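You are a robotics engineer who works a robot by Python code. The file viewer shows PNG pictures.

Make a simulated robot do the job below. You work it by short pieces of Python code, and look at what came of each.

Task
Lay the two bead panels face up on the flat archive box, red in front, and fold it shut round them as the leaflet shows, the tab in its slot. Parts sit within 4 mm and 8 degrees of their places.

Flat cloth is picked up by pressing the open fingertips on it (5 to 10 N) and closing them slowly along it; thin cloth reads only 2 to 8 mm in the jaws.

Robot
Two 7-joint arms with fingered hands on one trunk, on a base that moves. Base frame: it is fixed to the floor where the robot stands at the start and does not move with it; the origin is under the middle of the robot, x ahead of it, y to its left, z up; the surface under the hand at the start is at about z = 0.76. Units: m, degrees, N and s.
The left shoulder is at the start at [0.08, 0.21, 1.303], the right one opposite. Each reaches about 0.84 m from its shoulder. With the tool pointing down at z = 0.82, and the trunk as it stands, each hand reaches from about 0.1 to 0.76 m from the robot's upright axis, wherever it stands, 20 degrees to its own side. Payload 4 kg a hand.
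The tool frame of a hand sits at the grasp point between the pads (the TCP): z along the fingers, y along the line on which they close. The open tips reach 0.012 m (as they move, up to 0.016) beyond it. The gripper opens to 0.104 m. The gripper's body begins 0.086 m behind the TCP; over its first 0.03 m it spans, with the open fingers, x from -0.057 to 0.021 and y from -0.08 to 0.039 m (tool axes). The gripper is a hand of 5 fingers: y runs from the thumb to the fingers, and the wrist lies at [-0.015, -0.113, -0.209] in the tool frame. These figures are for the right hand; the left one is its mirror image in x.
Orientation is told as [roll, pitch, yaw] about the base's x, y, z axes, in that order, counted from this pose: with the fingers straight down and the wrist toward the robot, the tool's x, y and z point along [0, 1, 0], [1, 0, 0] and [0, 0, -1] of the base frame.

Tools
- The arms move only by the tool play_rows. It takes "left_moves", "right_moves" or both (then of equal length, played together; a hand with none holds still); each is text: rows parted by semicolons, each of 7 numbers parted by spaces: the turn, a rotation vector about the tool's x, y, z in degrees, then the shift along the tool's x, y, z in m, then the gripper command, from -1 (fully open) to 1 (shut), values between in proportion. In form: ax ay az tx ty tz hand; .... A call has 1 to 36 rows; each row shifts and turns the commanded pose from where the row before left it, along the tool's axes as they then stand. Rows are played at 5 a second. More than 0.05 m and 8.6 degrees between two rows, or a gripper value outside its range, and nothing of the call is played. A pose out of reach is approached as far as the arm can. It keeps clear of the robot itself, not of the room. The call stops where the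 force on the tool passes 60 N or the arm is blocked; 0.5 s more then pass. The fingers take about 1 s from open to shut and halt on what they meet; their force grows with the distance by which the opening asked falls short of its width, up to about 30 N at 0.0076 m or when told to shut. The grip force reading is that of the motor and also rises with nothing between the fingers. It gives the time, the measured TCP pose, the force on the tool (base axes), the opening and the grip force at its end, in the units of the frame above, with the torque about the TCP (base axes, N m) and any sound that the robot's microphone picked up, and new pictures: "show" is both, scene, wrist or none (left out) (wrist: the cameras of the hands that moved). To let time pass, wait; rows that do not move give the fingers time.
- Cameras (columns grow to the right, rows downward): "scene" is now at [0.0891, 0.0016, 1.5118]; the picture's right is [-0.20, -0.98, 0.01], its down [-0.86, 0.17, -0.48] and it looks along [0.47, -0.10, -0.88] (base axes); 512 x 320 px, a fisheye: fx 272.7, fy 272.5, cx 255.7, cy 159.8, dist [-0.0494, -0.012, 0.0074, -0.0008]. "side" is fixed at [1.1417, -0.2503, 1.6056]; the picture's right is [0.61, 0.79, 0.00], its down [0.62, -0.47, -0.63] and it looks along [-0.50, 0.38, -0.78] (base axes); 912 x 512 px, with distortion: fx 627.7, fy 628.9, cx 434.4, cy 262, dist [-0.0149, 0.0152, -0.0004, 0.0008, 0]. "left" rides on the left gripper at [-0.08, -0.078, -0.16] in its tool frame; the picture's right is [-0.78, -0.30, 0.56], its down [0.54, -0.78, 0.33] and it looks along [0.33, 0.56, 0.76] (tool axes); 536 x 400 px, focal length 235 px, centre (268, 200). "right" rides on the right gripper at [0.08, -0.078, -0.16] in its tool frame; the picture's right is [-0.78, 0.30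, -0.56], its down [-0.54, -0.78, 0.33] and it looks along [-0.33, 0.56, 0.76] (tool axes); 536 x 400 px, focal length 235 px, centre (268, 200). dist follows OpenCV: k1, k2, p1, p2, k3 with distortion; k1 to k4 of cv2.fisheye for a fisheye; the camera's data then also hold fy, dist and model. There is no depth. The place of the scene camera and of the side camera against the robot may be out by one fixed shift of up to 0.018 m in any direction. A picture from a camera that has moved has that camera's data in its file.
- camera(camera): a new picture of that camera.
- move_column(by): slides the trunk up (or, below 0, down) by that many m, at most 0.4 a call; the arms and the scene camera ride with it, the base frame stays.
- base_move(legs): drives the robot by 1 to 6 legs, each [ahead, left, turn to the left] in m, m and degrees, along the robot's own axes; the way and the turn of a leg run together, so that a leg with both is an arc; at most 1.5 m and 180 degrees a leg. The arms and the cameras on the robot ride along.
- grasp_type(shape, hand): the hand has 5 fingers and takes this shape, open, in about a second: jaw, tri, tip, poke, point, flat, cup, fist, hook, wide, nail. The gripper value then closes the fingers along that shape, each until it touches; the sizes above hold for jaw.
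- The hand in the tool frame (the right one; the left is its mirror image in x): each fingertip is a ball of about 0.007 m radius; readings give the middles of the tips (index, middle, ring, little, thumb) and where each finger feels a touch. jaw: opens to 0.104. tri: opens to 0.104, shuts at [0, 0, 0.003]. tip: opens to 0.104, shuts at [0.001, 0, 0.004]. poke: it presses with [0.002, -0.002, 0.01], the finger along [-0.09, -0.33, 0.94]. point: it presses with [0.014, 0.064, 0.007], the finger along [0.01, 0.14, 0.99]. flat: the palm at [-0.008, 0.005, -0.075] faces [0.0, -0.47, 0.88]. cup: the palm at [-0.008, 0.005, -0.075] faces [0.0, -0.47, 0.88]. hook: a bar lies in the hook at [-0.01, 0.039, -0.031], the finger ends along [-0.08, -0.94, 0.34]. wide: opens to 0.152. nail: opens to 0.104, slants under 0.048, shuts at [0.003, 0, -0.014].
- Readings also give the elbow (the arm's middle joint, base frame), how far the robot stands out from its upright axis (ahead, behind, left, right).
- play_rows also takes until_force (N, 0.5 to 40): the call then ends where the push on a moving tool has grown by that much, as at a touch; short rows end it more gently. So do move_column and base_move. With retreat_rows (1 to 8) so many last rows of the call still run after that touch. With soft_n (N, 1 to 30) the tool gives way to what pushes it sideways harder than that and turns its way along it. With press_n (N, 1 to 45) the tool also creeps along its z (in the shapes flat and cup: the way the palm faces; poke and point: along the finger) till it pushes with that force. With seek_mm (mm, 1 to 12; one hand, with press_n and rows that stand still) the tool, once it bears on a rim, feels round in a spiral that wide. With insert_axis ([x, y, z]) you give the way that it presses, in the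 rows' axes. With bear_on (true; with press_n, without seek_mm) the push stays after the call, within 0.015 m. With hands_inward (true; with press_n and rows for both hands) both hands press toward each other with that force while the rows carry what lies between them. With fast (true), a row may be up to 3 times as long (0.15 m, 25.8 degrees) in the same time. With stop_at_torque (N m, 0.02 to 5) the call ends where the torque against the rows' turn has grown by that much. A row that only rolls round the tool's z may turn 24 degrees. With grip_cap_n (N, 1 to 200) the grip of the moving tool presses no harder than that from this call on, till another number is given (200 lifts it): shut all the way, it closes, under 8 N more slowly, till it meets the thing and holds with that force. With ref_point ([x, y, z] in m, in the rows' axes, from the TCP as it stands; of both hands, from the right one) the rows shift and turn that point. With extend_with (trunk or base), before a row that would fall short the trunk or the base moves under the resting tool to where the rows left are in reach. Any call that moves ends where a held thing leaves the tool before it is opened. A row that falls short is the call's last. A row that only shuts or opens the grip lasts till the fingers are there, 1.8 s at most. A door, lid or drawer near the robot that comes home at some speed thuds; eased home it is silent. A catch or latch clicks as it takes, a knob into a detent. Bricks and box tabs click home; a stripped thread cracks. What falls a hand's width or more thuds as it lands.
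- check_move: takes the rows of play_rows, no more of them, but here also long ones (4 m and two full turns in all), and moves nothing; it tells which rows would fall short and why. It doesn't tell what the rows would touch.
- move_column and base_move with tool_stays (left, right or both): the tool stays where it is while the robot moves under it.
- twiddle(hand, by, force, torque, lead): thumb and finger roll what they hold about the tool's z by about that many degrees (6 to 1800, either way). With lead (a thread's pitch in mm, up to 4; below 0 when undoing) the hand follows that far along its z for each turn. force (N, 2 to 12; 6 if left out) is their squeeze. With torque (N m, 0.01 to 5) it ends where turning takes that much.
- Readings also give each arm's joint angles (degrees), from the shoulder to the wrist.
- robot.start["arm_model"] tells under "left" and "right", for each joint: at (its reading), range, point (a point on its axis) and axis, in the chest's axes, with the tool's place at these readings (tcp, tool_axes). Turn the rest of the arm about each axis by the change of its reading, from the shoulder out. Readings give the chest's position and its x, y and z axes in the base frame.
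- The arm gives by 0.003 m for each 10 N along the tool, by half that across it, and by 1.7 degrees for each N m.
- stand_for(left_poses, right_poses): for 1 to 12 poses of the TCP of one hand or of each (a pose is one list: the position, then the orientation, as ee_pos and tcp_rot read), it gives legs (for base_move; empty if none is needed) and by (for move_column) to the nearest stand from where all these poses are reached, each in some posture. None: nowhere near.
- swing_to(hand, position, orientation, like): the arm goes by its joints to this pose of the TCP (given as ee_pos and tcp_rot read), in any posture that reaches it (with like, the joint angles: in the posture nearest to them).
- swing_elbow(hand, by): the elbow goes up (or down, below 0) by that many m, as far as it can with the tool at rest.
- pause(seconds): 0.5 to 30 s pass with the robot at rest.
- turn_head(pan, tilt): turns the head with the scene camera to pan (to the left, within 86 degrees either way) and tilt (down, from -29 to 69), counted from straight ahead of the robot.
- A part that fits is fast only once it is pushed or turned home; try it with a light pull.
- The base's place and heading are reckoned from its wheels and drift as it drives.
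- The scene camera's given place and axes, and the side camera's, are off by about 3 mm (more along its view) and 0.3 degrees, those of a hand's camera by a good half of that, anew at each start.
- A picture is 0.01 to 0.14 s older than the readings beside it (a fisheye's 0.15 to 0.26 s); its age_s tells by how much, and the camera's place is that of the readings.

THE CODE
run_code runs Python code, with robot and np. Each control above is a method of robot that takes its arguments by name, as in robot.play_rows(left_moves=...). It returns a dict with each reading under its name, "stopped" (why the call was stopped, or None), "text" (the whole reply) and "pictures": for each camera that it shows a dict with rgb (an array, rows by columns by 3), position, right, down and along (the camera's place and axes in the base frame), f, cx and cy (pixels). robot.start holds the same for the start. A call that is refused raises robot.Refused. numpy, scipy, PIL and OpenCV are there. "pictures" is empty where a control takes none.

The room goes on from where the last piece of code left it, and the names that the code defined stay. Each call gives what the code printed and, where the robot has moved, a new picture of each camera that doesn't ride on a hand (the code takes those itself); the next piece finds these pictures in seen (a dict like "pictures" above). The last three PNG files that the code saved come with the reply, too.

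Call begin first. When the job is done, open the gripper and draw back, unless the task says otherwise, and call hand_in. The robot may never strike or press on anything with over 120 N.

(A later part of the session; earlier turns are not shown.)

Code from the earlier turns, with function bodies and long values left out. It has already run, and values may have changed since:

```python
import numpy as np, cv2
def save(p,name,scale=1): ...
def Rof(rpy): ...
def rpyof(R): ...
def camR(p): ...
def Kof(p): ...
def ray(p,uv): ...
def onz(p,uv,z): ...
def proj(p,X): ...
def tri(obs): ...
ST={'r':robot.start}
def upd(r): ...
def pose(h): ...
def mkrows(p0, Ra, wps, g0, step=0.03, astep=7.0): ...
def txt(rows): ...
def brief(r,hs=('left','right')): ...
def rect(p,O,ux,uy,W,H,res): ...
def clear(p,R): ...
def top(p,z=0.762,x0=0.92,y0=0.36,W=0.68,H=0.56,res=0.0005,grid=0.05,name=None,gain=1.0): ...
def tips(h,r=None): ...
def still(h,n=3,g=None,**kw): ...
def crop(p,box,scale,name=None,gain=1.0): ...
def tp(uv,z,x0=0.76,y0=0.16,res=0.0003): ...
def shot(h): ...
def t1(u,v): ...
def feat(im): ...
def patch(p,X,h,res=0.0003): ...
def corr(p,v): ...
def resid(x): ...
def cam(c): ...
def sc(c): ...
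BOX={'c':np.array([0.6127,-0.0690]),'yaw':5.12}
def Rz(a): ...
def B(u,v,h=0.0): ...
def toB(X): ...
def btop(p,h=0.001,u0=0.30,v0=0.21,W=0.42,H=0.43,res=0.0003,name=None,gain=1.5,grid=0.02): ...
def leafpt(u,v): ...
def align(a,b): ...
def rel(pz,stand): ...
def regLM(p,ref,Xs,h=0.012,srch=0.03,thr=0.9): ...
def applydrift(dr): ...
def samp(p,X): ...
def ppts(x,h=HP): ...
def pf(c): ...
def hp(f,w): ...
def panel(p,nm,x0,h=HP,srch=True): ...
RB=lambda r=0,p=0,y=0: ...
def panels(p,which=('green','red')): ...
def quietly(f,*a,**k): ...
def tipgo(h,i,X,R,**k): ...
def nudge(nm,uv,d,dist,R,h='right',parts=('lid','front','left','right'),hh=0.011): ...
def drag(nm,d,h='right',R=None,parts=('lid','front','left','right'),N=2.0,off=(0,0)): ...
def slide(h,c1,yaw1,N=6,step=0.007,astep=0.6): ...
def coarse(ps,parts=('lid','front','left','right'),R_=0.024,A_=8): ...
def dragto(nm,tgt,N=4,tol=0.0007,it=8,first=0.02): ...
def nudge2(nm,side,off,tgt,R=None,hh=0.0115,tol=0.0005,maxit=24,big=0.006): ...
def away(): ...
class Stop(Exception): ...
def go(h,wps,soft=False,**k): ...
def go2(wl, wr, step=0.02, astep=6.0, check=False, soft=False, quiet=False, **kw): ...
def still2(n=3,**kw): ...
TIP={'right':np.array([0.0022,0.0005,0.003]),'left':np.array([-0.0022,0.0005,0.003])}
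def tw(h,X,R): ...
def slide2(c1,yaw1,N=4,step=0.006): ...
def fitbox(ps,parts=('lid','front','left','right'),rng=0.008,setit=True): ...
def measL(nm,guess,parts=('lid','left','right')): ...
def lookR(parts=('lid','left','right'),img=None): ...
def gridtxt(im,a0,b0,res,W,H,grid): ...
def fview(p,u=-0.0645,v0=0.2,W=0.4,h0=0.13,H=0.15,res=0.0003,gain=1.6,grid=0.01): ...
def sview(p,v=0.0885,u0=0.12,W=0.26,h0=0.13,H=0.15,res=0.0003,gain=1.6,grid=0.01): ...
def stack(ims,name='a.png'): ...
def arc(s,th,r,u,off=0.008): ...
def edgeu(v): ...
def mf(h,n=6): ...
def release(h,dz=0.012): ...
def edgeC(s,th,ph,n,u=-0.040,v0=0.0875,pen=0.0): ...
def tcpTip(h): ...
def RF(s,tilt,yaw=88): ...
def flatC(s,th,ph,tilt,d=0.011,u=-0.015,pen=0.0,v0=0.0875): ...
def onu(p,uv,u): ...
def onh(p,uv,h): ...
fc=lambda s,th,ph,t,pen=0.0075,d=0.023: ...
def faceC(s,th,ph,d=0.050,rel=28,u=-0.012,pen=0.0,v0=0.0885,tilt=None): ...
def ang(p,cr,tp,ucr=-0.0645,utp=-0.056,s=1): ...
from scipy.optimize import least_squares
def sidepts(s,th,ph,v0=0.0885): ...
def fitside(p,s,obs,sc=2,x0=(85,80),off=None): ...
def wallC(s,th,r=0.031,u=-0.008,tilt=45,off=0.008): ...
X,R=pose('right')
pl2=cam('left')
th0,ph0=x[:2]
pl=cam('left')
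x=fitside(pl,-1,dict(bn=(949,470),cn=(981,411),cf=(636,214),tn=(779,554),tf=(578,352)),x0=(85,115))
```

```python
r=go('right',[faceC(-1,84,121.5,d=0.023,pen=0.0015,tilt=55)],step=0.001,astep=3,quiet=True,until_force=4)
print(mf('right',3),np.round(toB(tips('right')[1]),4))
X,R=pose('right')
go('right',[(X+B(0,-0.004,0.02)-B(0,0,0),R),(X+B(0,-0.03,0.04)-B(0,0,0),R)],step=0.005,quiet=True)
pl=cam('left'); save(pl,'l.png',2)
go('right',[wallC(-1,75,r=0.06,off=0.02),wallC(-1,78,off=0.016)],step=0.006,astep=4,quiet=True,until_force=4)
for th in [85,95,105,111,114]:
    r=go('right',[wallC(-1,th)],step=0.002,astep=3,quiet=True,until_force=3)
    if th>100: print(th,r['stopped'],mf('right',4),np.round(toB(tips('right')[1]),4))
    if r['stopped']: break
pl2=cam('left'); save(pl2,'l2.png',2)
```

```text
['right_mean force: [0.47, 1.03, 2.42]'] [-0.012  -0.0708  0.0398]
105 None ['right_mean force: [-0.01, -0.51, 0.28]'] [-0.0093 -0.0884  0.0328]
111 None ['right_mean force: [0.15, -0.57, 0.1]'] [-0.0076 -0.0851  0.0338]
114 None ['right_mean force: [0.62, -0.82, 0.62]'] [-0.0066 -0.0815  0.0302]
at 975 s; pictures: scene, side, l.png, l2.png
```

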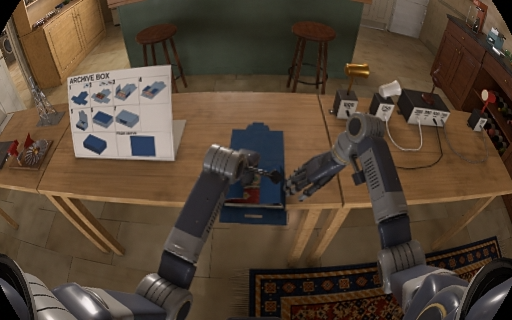

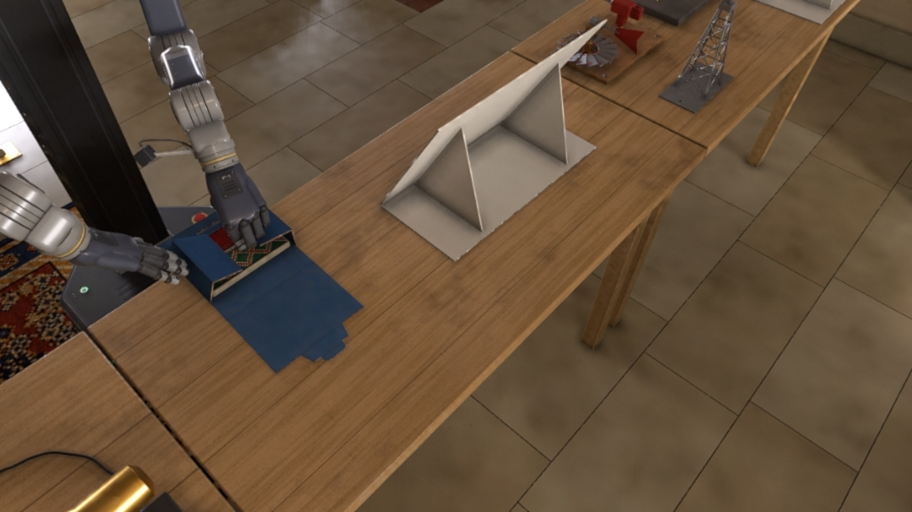

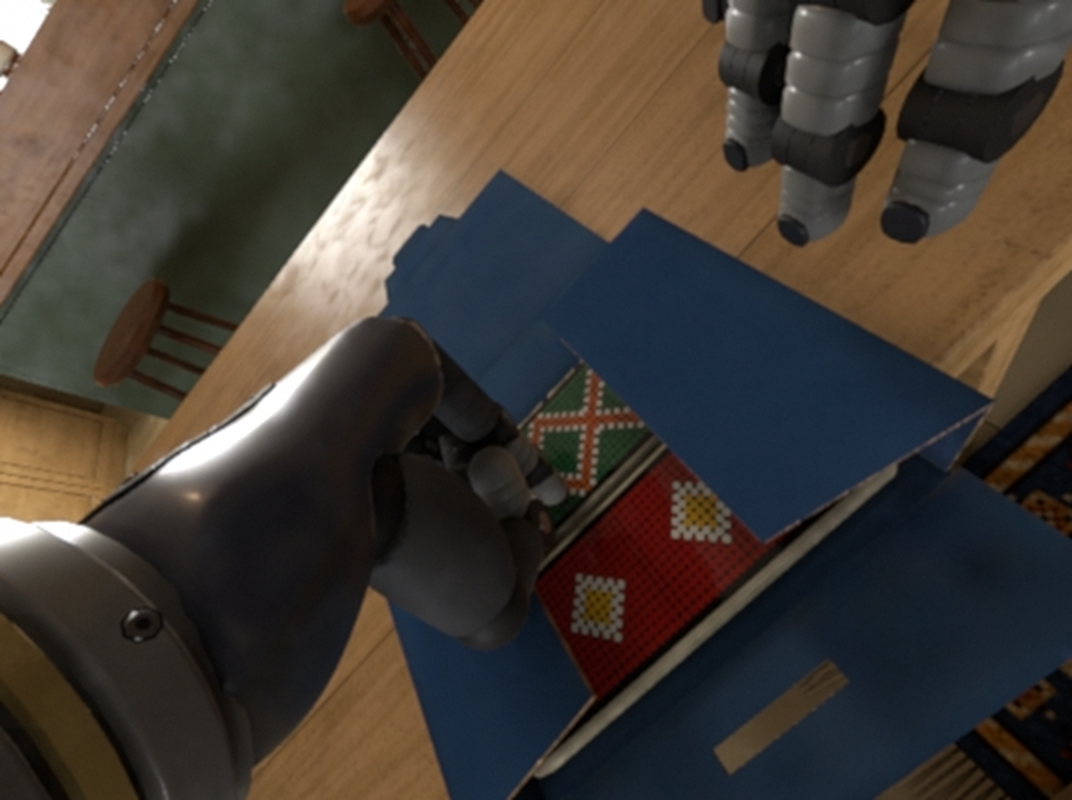

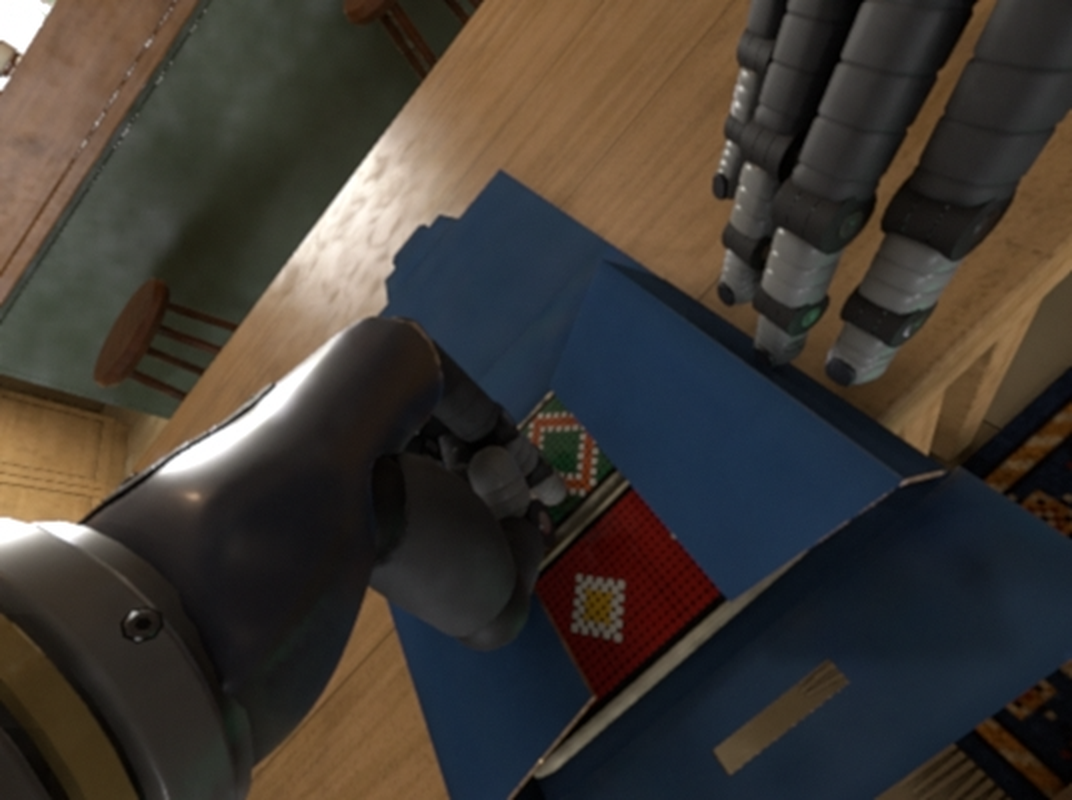

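```python
x=fitside(pl,-1,dict(bn=(949,470),cn=(993,402),cf=(643,208),tn=(765,542),tf=(541,318)),x0=(85,90))
x=fitside(pl2,-1,dict(bn=(949,470),cn=(902,484),cf=(603,260),tn=(727,600),tf=(550,386)),x0=(110,90))
go('right',[wallC(-1,100),wallC(-1,85),wallC(-1,78,off=0.018)],step=0.003,astep=3,quiet=True)
pl=cam('left'); save(pl,'l.png',2)
```

```text
theta 79.8 phi 91.6 off [ 1.8  2.2 -0.5] rms 0.68
theta 114.8 phi 86.9 off [2.2 2.3 0.3] rms 0.91
at 978 s; pictures: scene, side, l.png
```

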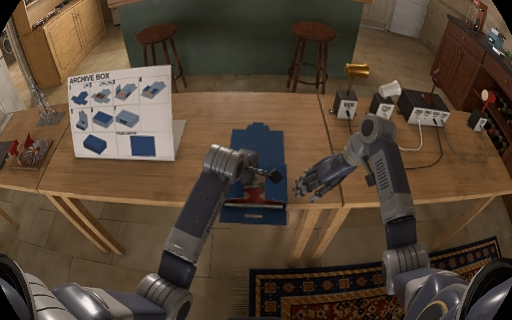

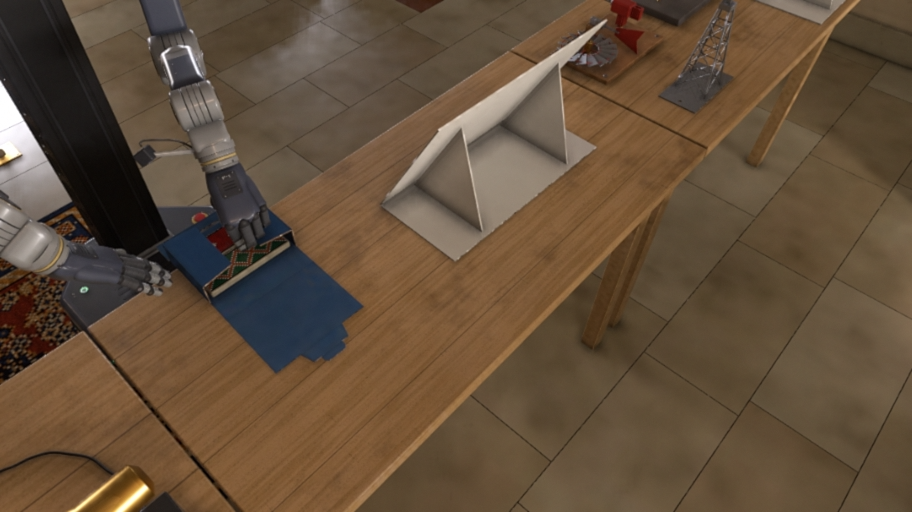

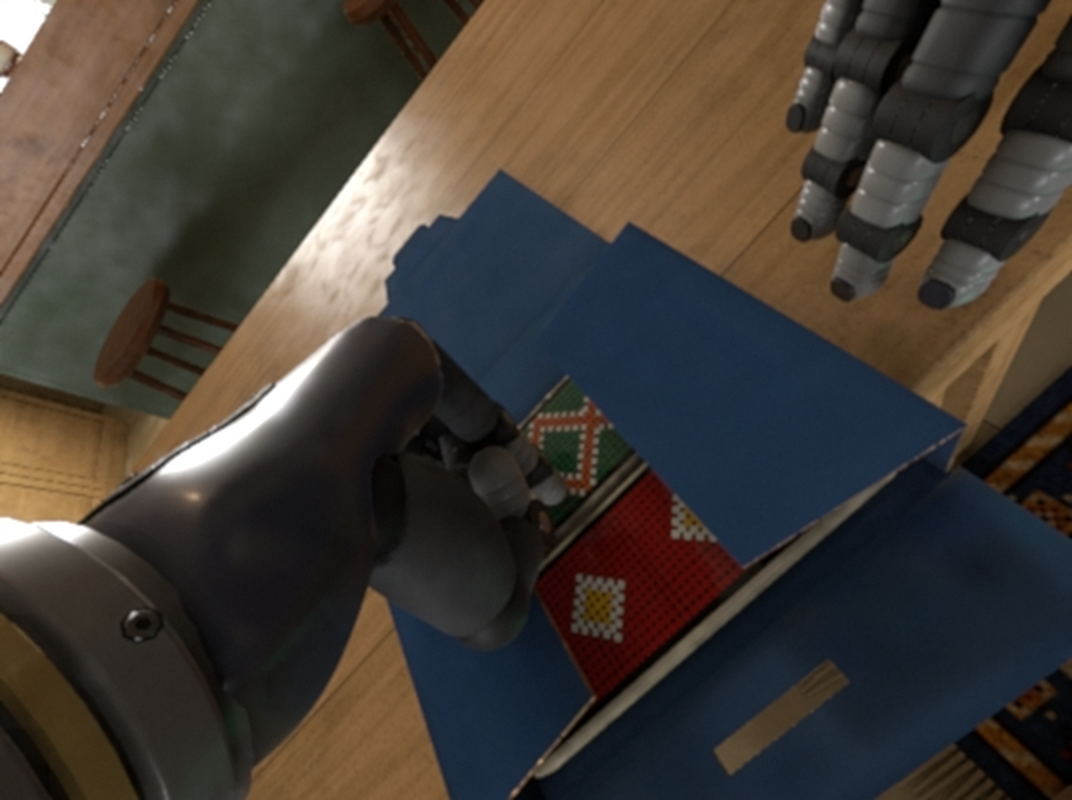

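```python
x=fitside(pl,-1,dict(bn=(949,470),cn=(964,427),cf=(629,222),tn=(743,568),tf=(541,343)),x0=(90,90))
def frontC(th,r=0.032,v=-0.045,off=0.008,pit=-36,yaw=25,hand='right'):
    t=np.radians(th)
    return tw(hand,B(-0.066-r*np.cos(t)-off*np.sin(t),v,0.0005+r*np.sin(t)-off*np.cos(t)),RB(0,pit,yaw))
wr=[tw('right',B(-0.03,-0.15,0.07),RF(-1,25,86)),tw('right',B(-0.12,-0.14,0.06),RB(0,-25,55)),tw('right',B(-0.15,-0.08,0.03),RB(0,-32,30)),tw('right',B(-0.145,-0.045,-0.025),RB(0,-36,25)),frontC(-20)]+[frontC(t) for t in (0,30,60,92)]
go('right',wr,check=True)
print([l for l in ST['r']['text'].split('\n') if 'stands out' in l or 'ahead' in l])
```

```text
theta 90.8 phi 90.2 off [ 2.1  2.2 -0.4] rms 0.64
every row is in reach
right fingertips at the last pose, as now bent (base frame): [[0.279, -0.156, 0.791], [0.3, -0.17, 0.793], [0.305, -0.193, 0.792], [0.296, -0.224, 0.785], [0.225, -0.157, 0.786]]
['stands out: [0.612, 0.27, 0.32, 0.342]']
at 978 s; pictures: scene, side
```

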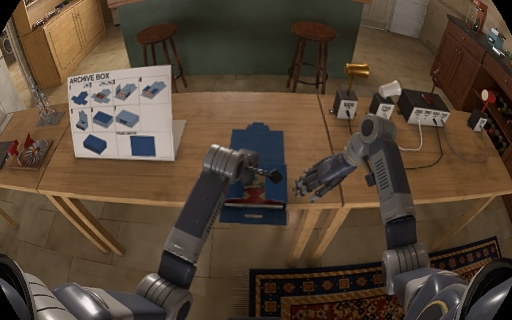

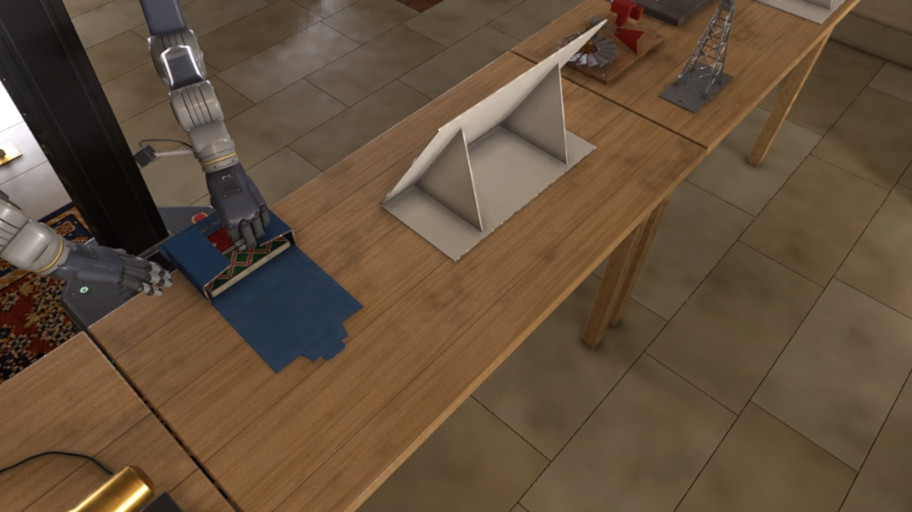

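```python
go('right',wr[:4],quiet=True,step=0.015)
r=go('right',[wr[4]],quiet=True,step=0.006,until_force=3)
print(r['stopped'],[np.round(toB(t),4) for t in tips('right')])
pr=cam('right'); save(pr,'r.png',2); pl=cam('left'); save(pl,'l.png',2)
```

```text
None [array([-0.1135, -0.0284, -0.0205]), array([-0.0939, -0.0452, -0.0185]), array([-0.0929, -0.0687, -0.0203]), array([-0.1067, -0.098 , -0.026 ]), array([-0.167 , -0.0214, -0.0266])]
at 987 s; pictures: scene, side, r.png, l.png
```

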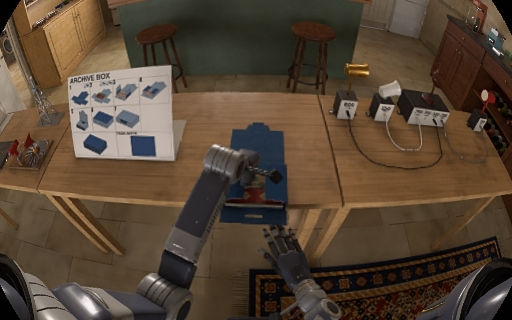

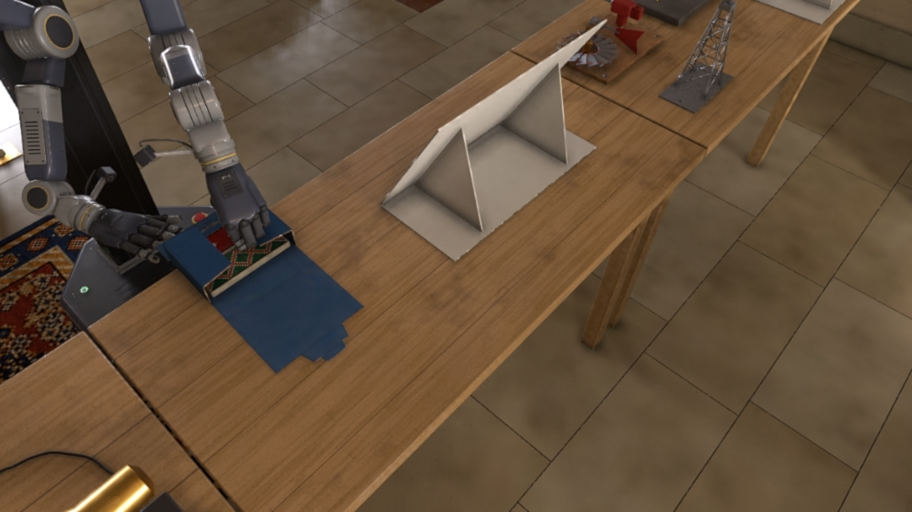

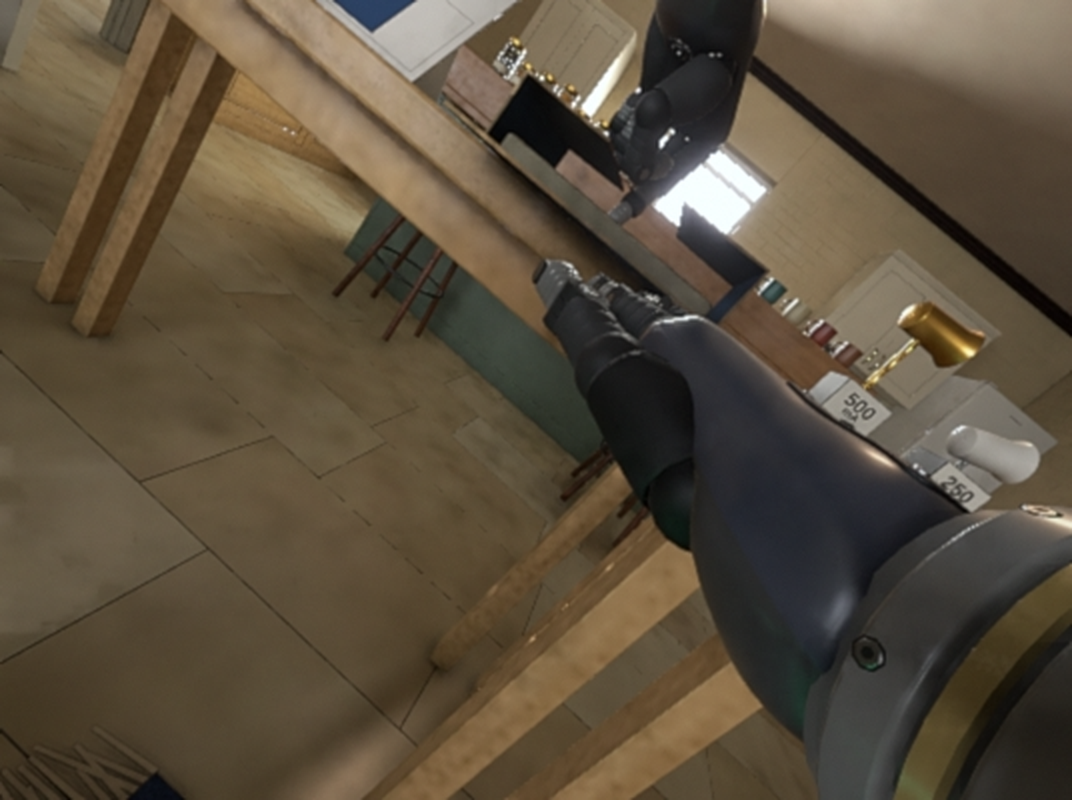

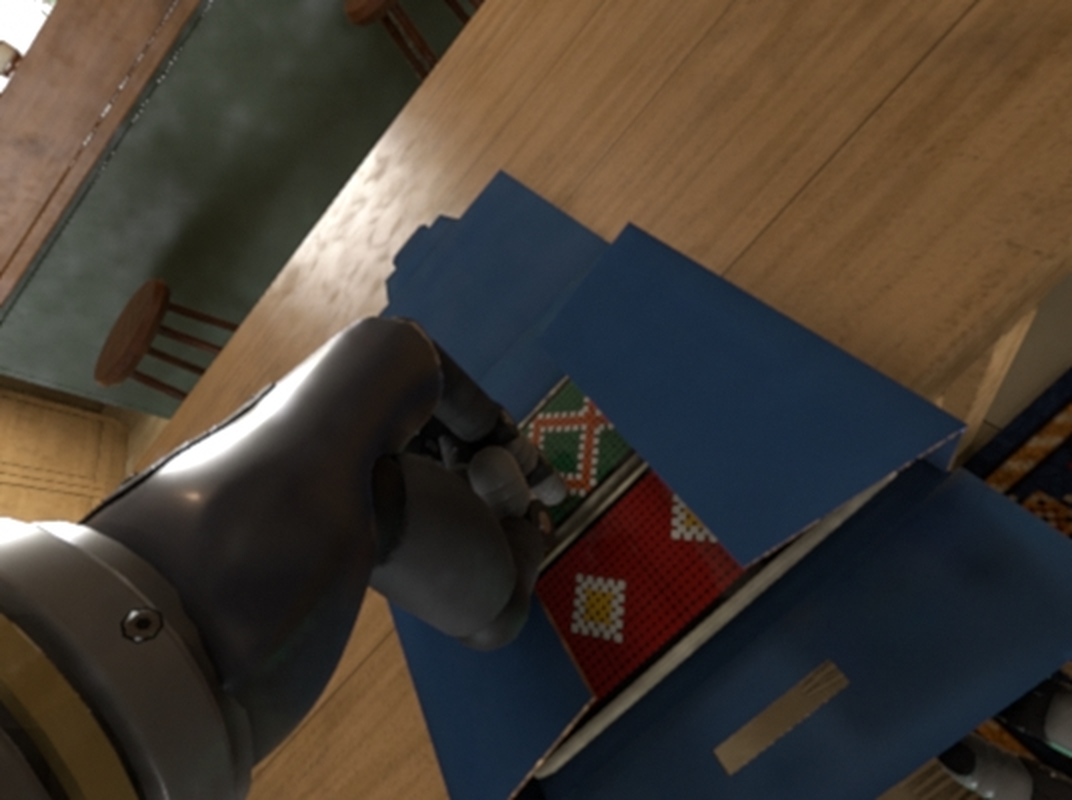

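```python
go('right',[frontC(-20,v=0.018,r=0.034)],quiet=True,step=0.01,until_force=3)
for th in [0,15,30,45,60,72,82,88,93,97]:
    r=go('right',[frontC(th,v=0.018,r=0.034)],step=0.003 if th<85 else 0.0015,quiet=True,until_force=3.5)
    if th>=45: print(th,r['stopped'],mf('right',3),np.round(toB(tips('right')[1]),4))
    if r['stopped']: break
pr=cam('right'); save(pr,'r.png',2); pl=cam('left'); save(pl,'l.png',2)
```

```text
45 None ['right_mean force: [-1.72, -0.45, -1.01]'] [-0.0983  0.0185  0.0308]
60 stopped in row 4 (right hand): the force on the tool changed by as much as was asked; the commanded pose now lies on the row's line, as far along as the tool got ['right_mean force: [-4.91, -0.49, 0.72]'] [-0.0944  0.0189  0.0309]
at 998 s; pictures: scene, side, r.png, l.png
```

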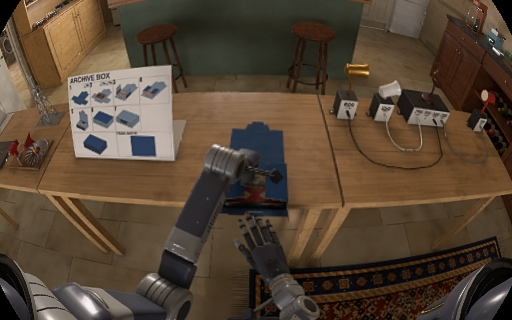

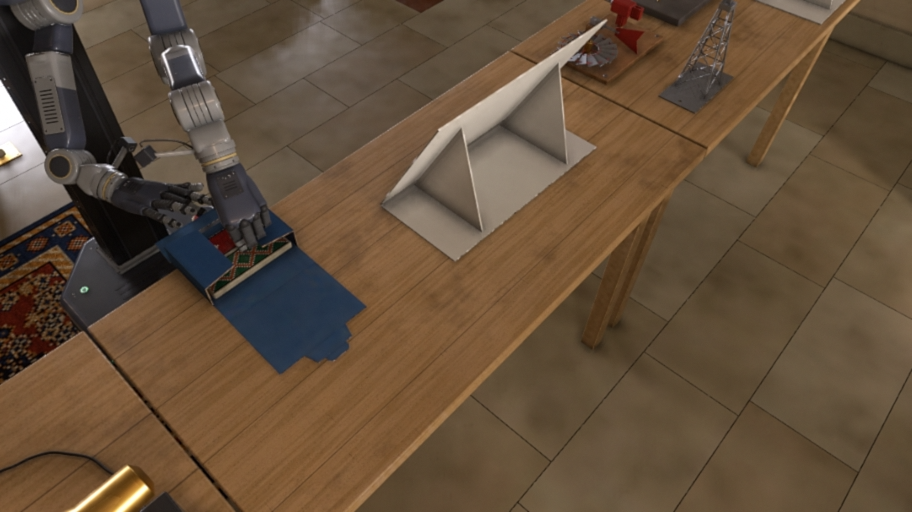

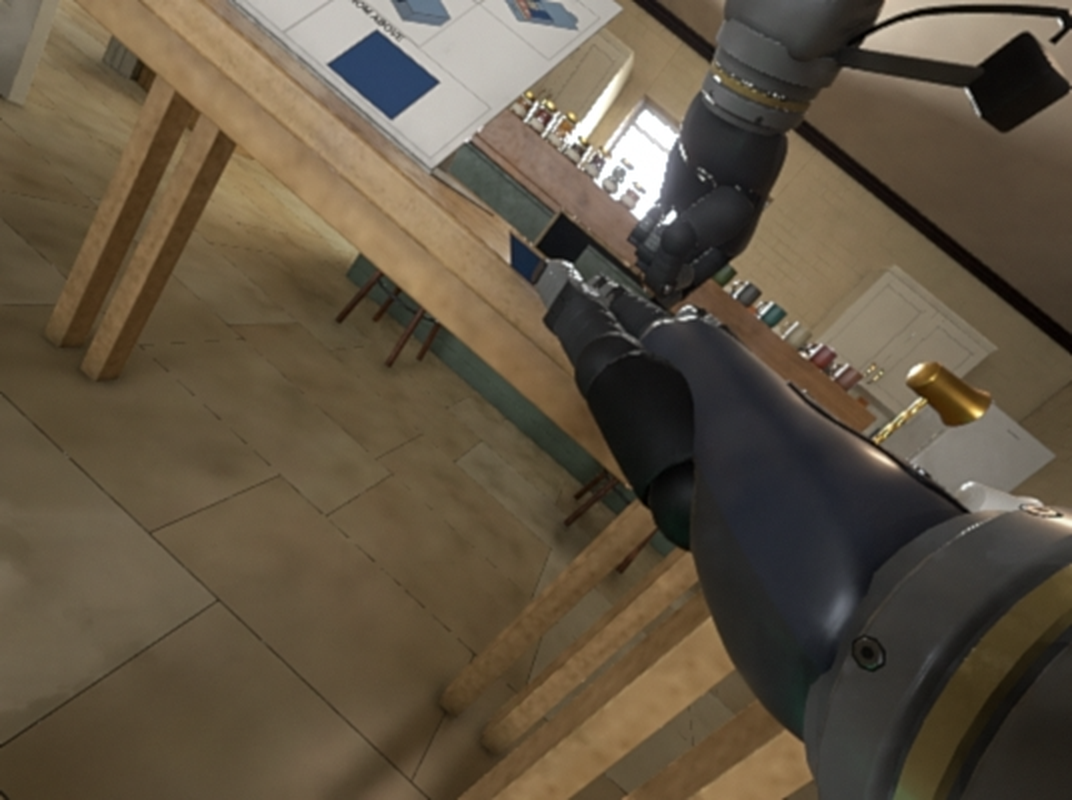

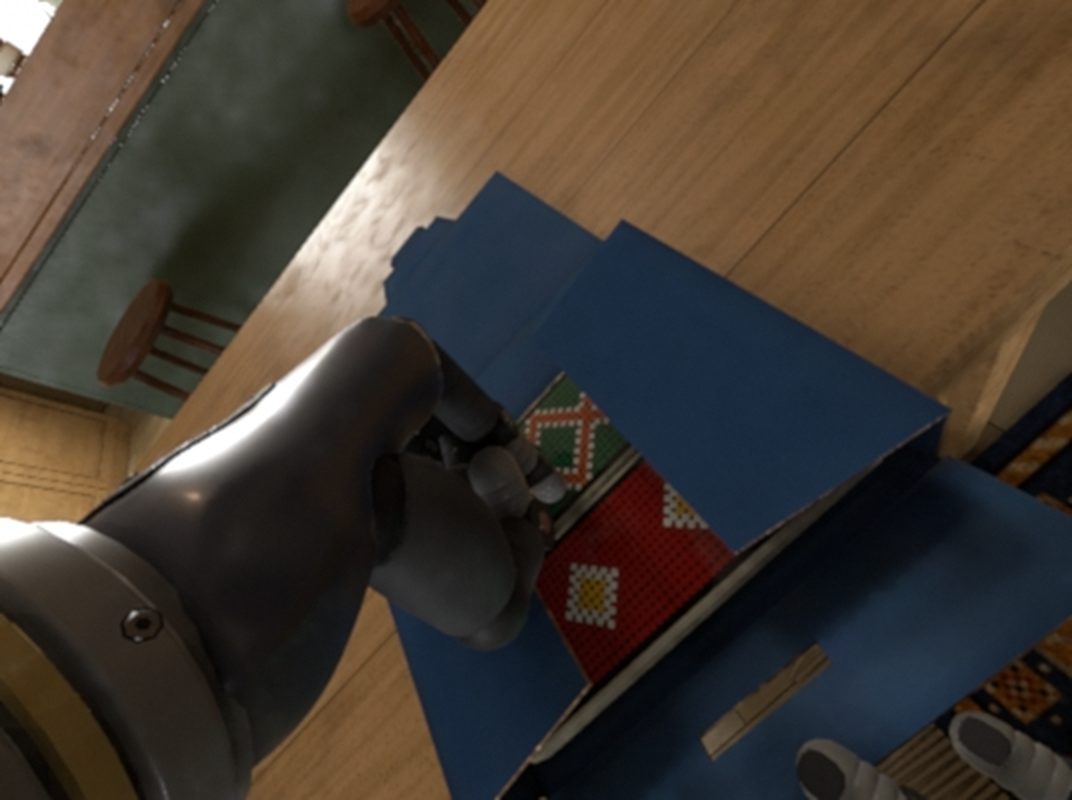

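```python
r=ST['r']; print(r['right_joint angles'], r['right_elbow'])
X,R=pose('right'); print(toB(X), rpyof(R), [np.round(toB(t),4) for t in tips('right')])
print('tips tool',np.round((tips('right')-X)@R,4))
Xw,Rw=frontC(52,v=0.018,r=0.034); print(toB(Xw),rpyof(Rw))
print(r['text'])
go('right',[(X+B(-0.02,0,0.0)-B(0,0,0),R)],step=0.004,quiet=True)
X2,R2=pose('right'); print(toB(X2), rpyof(R2), [np.round(toB(t),4) for t in tips('right')]); print(ST['r']['right_joint angles'])
pl=cam('left'); save(pl,'l.png',2)
```

```text
[78.2, -50.7, -27.4, 85.1, 71.1, -57.7, -135.7] [-0.1576, -0.1888, 1.0105]
[-0.1649 -0.0022 -0.0539] [  0.3 -37.2  33.1] [array([-0.1141,  0.035 ,  0.0239]), array([-0.0944,  0.0189,  0.0309]), array([-0.0965, -0.0051,  0.0185]), array([-0.1069, -0.0359,  0.0165]), array([-0.1675,  0.0417,  0.017 ])]
tips tool [[ 0.0122  0.0963 -0.0245]
 [-0.0108  0.1093 -0.0236]
 [-0.0316  0.0921 -0.0212]
 [-0.055   0.073  -0.0333]
 [ 0.0411  0.0559 -0.0464]]
[-0.1654 -0.0034 -0.0555] [  0.   -36.    32.95]
t: 998.1
left_ee_pos: [0.3836, -0.0968, 0.7865]
left_tcp_rot: [-0.3, -1.3, -7.2]
left_wrist_force: [1.9, 0.2, 11.0]
left_mean force: [2.07, -0.05, 10.82]
left_still pressing with: 11
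left_moment: [-0.09, -0.12, 0.0]
left_width: 0.0003
left_grasp_force: 0.0
left_shape: poke
left_fingertips: [[-0.0015, 0.0036, 0.0046], [0.0085, -0.0038, -0.047], [0.0245, -0.0075, -0.0553], [0.0382, -0.0095, -0.0619], [-0.0061, -0.003, -0.0418]]
left_touch: [[-0.0032, 0.0074, 0.0109], -, -, -, -]
left_joint angles: [-23.7, 27.8, 1.3, 73.4, -4.8, -63.5, 5.3]
left_elbow: [-0.0123, -0.0246, 0.9119]
right_ee_pos: [0.2034, -0.1396, 0.7071]
right_tcp_rot: [0.3, -37.2, 33.1]
right_wrist_force: [-2.9, 1.4, 1.7]
right_mean force: [-4.91, -0.49, 0.72]
right_moment: [0.39, -0.27, 0.06]
right_width: 0.0
right_grasp_force: 0.0
right_shape: flat
right_fingertips: [[0.0122, 0.0963, -0.0245], [-0.0108, 0.1093, -0.0236], [-0.0316, 0.0921, -0.0212], [-0.055, 0.073, -0.0333], [0.0411, 0.0559, -0.0464]]
right_touch: [-, [-0.0107, 0.1069, -0.0199], [-0.0372, 0.0962, -0.0252], -, -]
right_joint angles: [78.2, -50.7, -27.4, 85.1, 71.1, -57.7, -135.7]
right_elbow: [-0.1576, -0.1888, 1.0105]
right joints allow a turn about the tool's z of: [60.0, -310.0]
trunk travel left (down, up): [-0.563, 0.277]
robot x, y, heading: [-0.1707, -0.2167, 10.1]
stands out: [0.613, 0.27, 0.321, 0.269]
chest position: [-0.1774, -0.1937, 1.1903]
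chest axes: [[0.9841, 0.1776, -0.0002], [-0.1776, 0.9839, -0.0209], [-0.0036, 0.0206, 0.9998]]
head pan, tilt: [-0.1, 50.0]
stops so far: 1
[-0.1837 -0.0036 -0.0548] [ -0.2 -35.9  33.2] [array([-0.1314,  0.0347,  0.0215]), array([-0.1115,  0.0188,  0.0261]), array([-0.1115, -0.0043,  0.0222]), array([-0.1239, -0.0353,  0.0145]), array([-0.1849,  0.0415,  0.0154])]
[75.5, -52.5, -24.3, 86.8, 72.3, -57.9, -137.2]
at 1000 s; pictures: scene, side, l.png
```

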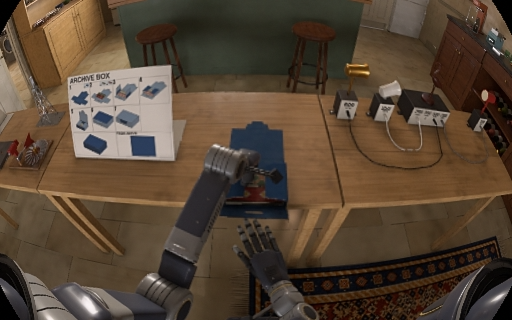

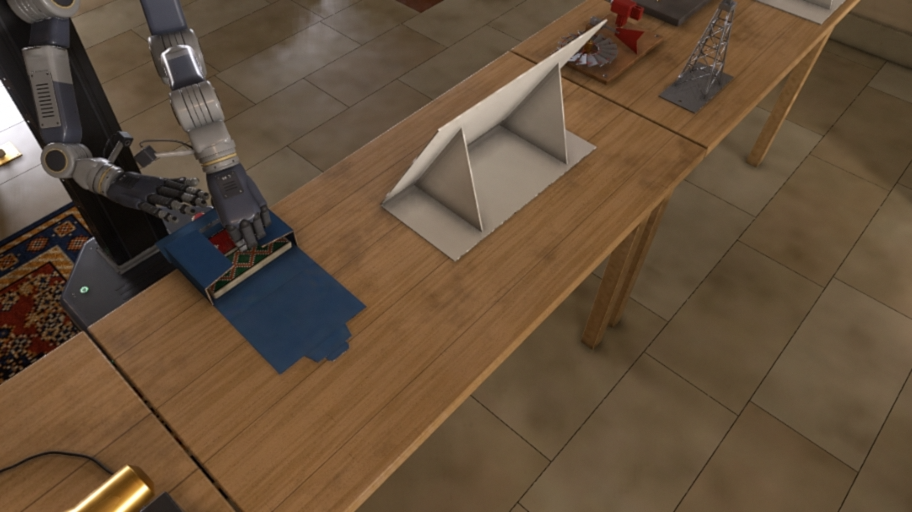

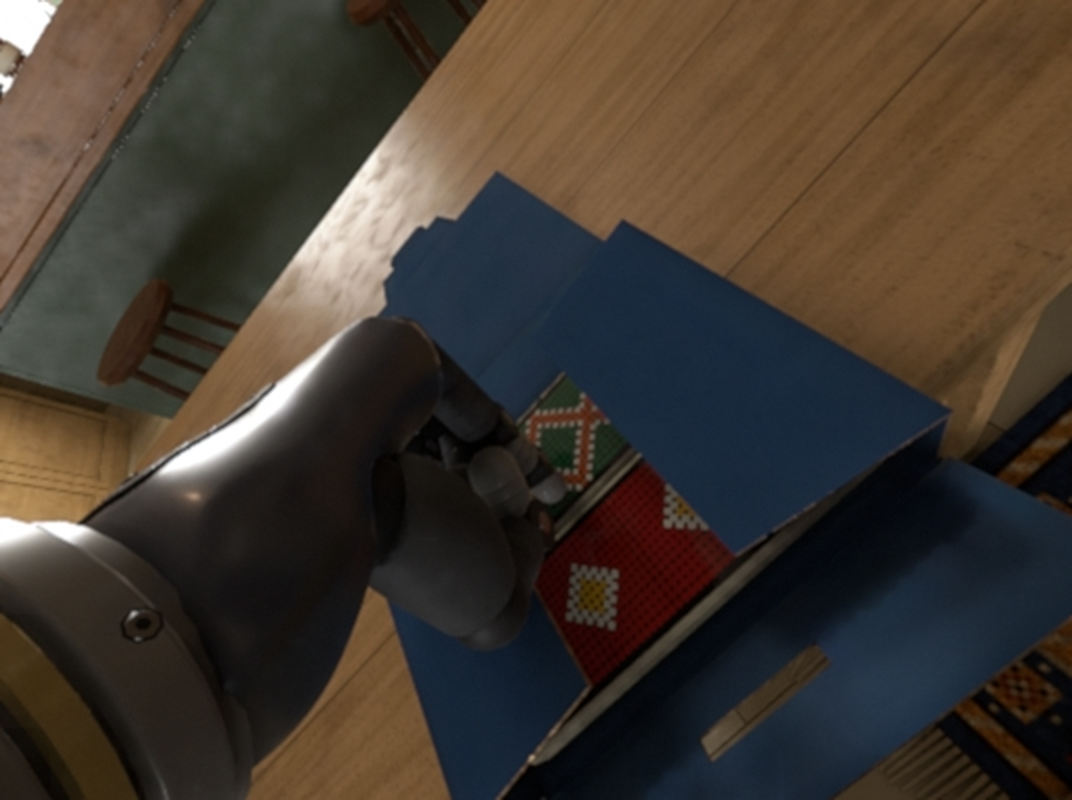

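```python
def fw(th,r,v):  # point on front wall, box coords
    t=np.radians(th); return np.array([-0.066-r*np.cos(t),v,0.0008+r*np.sin(t)])
def Bx(q,x):  # box coords with correction x=(du,dv,dyaw,dh)
    c,s=np.cos(np.radians(x[2])),np.sin(np.radians(x[2]))
    return B(x[0]+c*q[0]-s*q[1],x[1]+s*q[0]+c*q[1],q[2]+x[3])
def side_q(s,th,ph): return {k:toB(v) for k,v in sidepts(s,th,ph).items()}
def fitF(p,obs,sc=2,th0=30):
    def model(x):
        S=side_q(-1,90.8,90.2)
        return dict(S,sl1=fw(x[4],0.0165,0.023),sl2=fw(x[4],0.0165,-0.023),sl3=fw(x[4],0.0235,-0.023),sl4=fw(x[4],0.0235,0.023),fc=fw(x[4],0,-0.0905),lid=np.array([0.247,-0.0878,0.001]))
    def res(x):
        M=model(x); return np.concatenate([np.array(proj(p,Bx(M[k],x))).ravel()[:2]-np.array(v)/sc for k,v in obs.items()]+[[x[3]*300]])
    q=least_squares(res,[0,0,0,0,th0],x_scale=[.001,.001,1,.001,1]); print(np.round(q.x*[1000,1000,1,1000,1],1),'rms %.2f'%np.sqrt(np.mean(q.fun**2))); return q.x
x1=fitF(pl,dict(fc=(945,459),sl1=(701,741),sl2=(816,645),sl3=(830,661),sl4=(713,761),cn=(950,410),cf=(623,219),tn=(735,555),tf=(536,337),lid=(497,172)))
```

```text
[ 6.6  2.2  0.5 -0.9 28.2] rms 0.96
at 1000 s; pictures: none, as the robot has not moved
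```

```python
for q,seen_ in [((-0.0944,0.0189,0.0309),(828,775)),((-0.0965,-0.0051,0.0185),(980,742))]:
    print(2*np.array(proj(pl,B(*q))).ravel(), seen_, np.round(onh(pl,np.array(seen_)/2,q[2]),4))
print(pl['position'], toB(np.array(pl['position'])))
for v in (0.02,0,-0.02): print(v,2*np.array(proj(pl,Bx(fw(28.2,0.044,v),x1))).ravel())
```

```text
[746.9786 830.8799] (828, 775) [-0.095  -0.0056  0.0309]
[836.4717 770.7062] (980, 742) [-0.1065 -0.0352  0.0185]
[ 0.2926 -0.1656  0.943 ] [-0.0802 -0.0403  0.182 ]
0.02 [760.7623 841.1956]
0 [821.4877 795.186 ]
-0.02 [885.688  746.5437]
at 1000 s; pictures: none, as the robot has not moved
```

```python
BOX['c']=B(0.0068,0.002,0)[:2]; BOX['yaw']=BOX['yaw']+0.3
print(BOX)
X,R=pose('right')
go('right',[tw('right',B(-0.122,-0.038,0.01),RB(0,-40,25)),tw('right',B(-0.118,-0.038,-0.012),RB(0,-42,25)),frontC(5,v=-0.038,r=0.026,pit=-42)],step=0.006,quiet=True,until_force=3)
for th in [20,35,48,60]:
    r=go('right',[frontC(th,v=-0.038,r=0.026,pit=-42)],step=0.003,quiet=True,until_force=3.5)
    print(th,r['stopped'],mf('right',3),np.round(toB(tips('right')[1]),4),np.round(toB(tips('right')[2]),4),'want',np.round(toB(frontC(th,v=-0.038,r=0.026,pit=-42)[0]+RB(0,-42,25)@TIP['right']),4))
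    if r['stopped']: break
pl=cam('left'); save(pl,'l.png',2)
```

```text
{'c': array([ 0.3729, -0.1117]), 'yaw': np.float64(8.249970232194661)}
20 None ['right_mean force: [0.34, 0.23, -0.07]'] [-0.0929 -0.0379  0.0019] [-0.0923 -0.061  -0.0002] want [-0.0932 -0.038   0.0019]
35 None ['right_mean force: [-0.69, -0.07, -0.83]'] [-0.092  -0.0369  0.0047] [-0.0929 -0.0606  0.0085] want [-0.0919 -0.038   0.0089]
48 None ['right_mean force: [-1.17, 0.15, -1.69]'] [-0.0918 -0.038   0.015 ] [-0.089  -0.0633  0.0124] want [-0.0893 -0.038   0.0145]
60 None ['right_mean force: [-1.63, -0.82, -1.44]'] [-0.0853 -0.0377  0.0206] [-0.0848 -0.0619  0.0196] want [-0.0859 -0.038   0.019 ]
at 1013 s; pictures: scene, side, l.png
```

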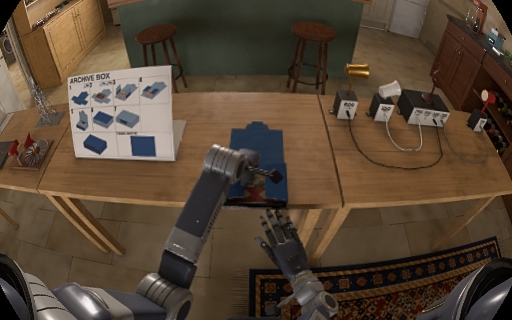

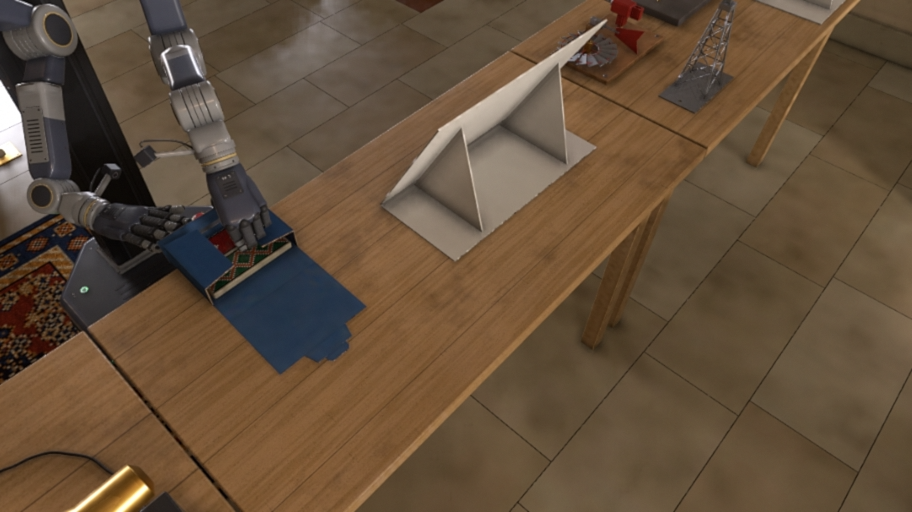

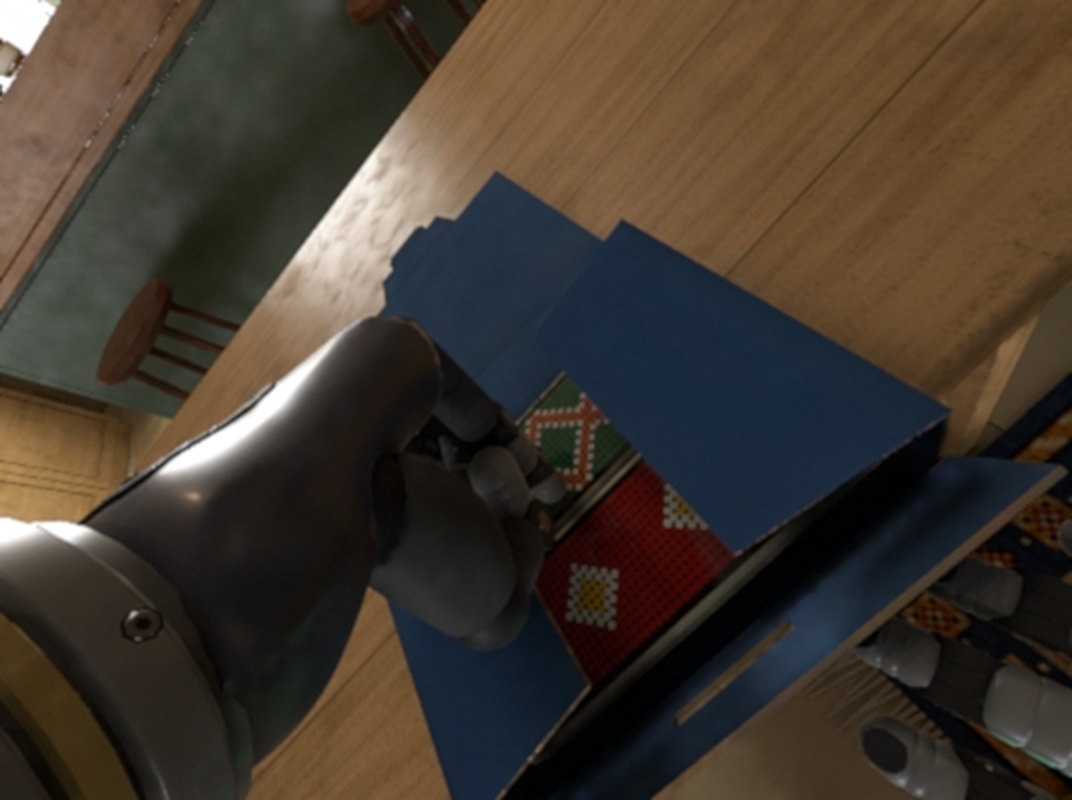

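```python
for th in [70,80,86,90,94,98]:
    r=go('right',[frontC(th,v=-0.038,r=0.028,pit=-42)],step=0.002 if th<85 else 0.001,quiet=True,until_force=1.8)
    m=mf('right',3); print(th,r['stopped'],m,np.round(toB(tips('right')[1]),4),np.round(toB(tips('right')[2]),4))
    f=np.array(ST['r']['right_mean force'])
    if r['stopped'] or np.hypot(f[0],f[1])>3.8: break
pl=cam('left'); save(pl,'l.png',2)
```

```text
70 None ['right_mean force: [-1.58, 0.34, -0.77]'] [-0.0839 -0.0383  0.0262] [-0.0824 -0.0615  0.0231]
80 None ['right_mean force: [-1.63, -0.03, -0.16]'] [-0.0783 -0.0382  0.023 ] [-0.0771 -0.0624  0.0233]
86 None ['right_mean force: [-1.54, -0.51, -0.56]'] [-0.0766 -0.0385  0.0292] [-0.0758 -0.0624  0.0278]
90 None ['right_mean force: [-1.36, -0.63, 0.3]'] [-0.0751 -0.038   0.0287] [-0.0747 -0.0614  0.0274]
94 stopped in row 3 (right hand): the force on the tool changed by as much as was asked; the commanded pose now lies on the row's line, as far along as the tool got ['right_mean force: [-1.89, -0.24, 0.22]'] [-0.0733 -0.0371  0.0305] [-0.0726 -0.0607  0.0287]
at 1024 s; pictures: scene, side, l.png
```

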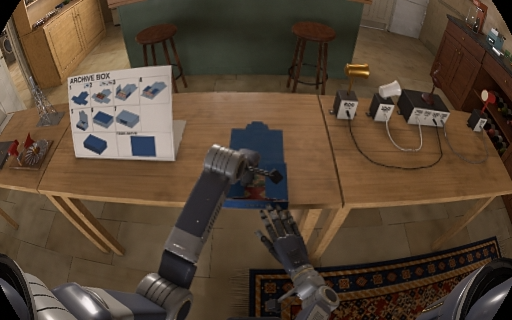

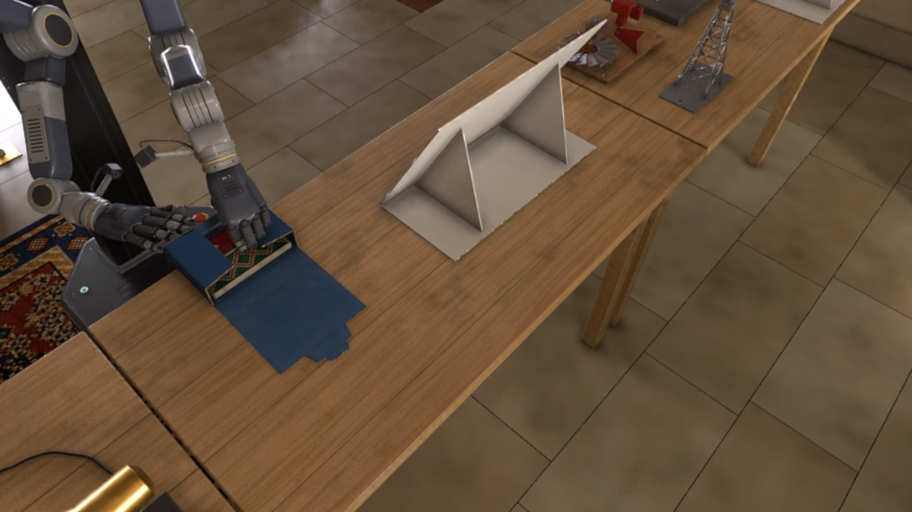

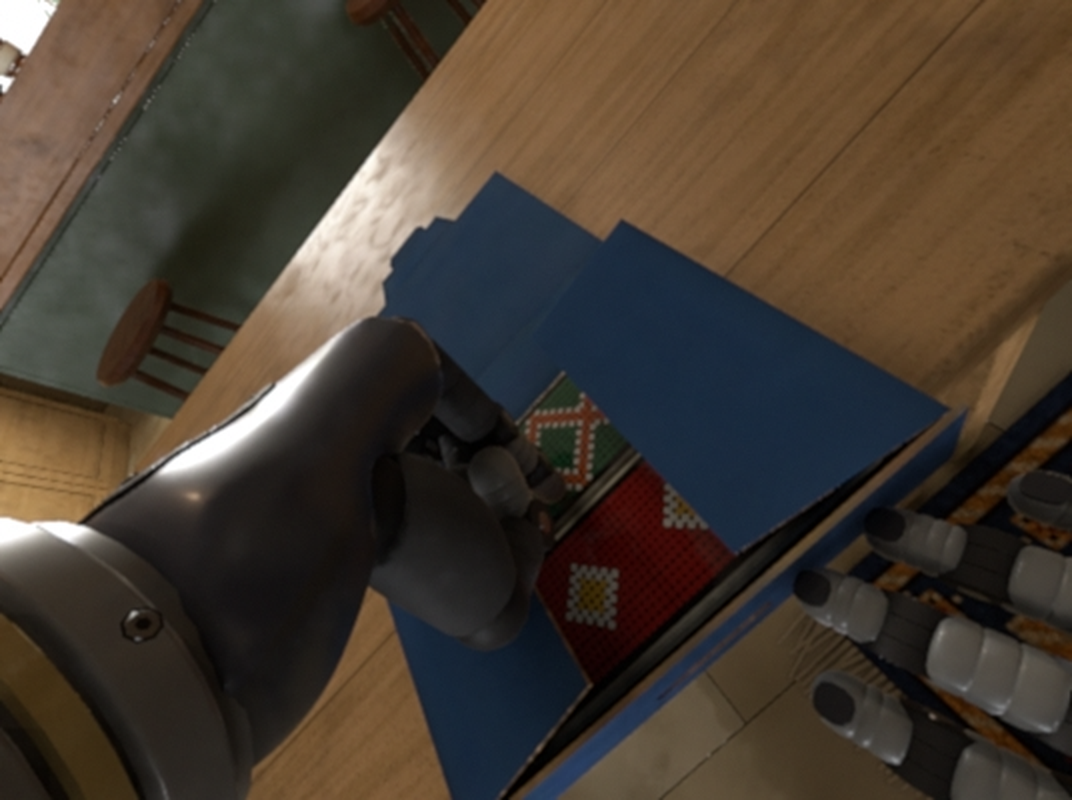

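```python
upd(robot.pause(seconds=4)); print(ST['r']['right_mean force'])
go('right',[frontC(80,v=-0.038,r=0.028,pit=-42),frontC(60,v=-0.038,r=0.028,pit=-42),tw('right',B(-0.125,-0.038,0.02),RB(0,-42,25))],step=0.004,quiet=True)
pl=cam('left'); save(pl,'l.png',2)
pr=cam('right'); save(pr,'r.png',2)
```

```text
[-1.68, -0.01, 0.13]
at 1031 s; pictures: scene, side, l.png, r.png
```

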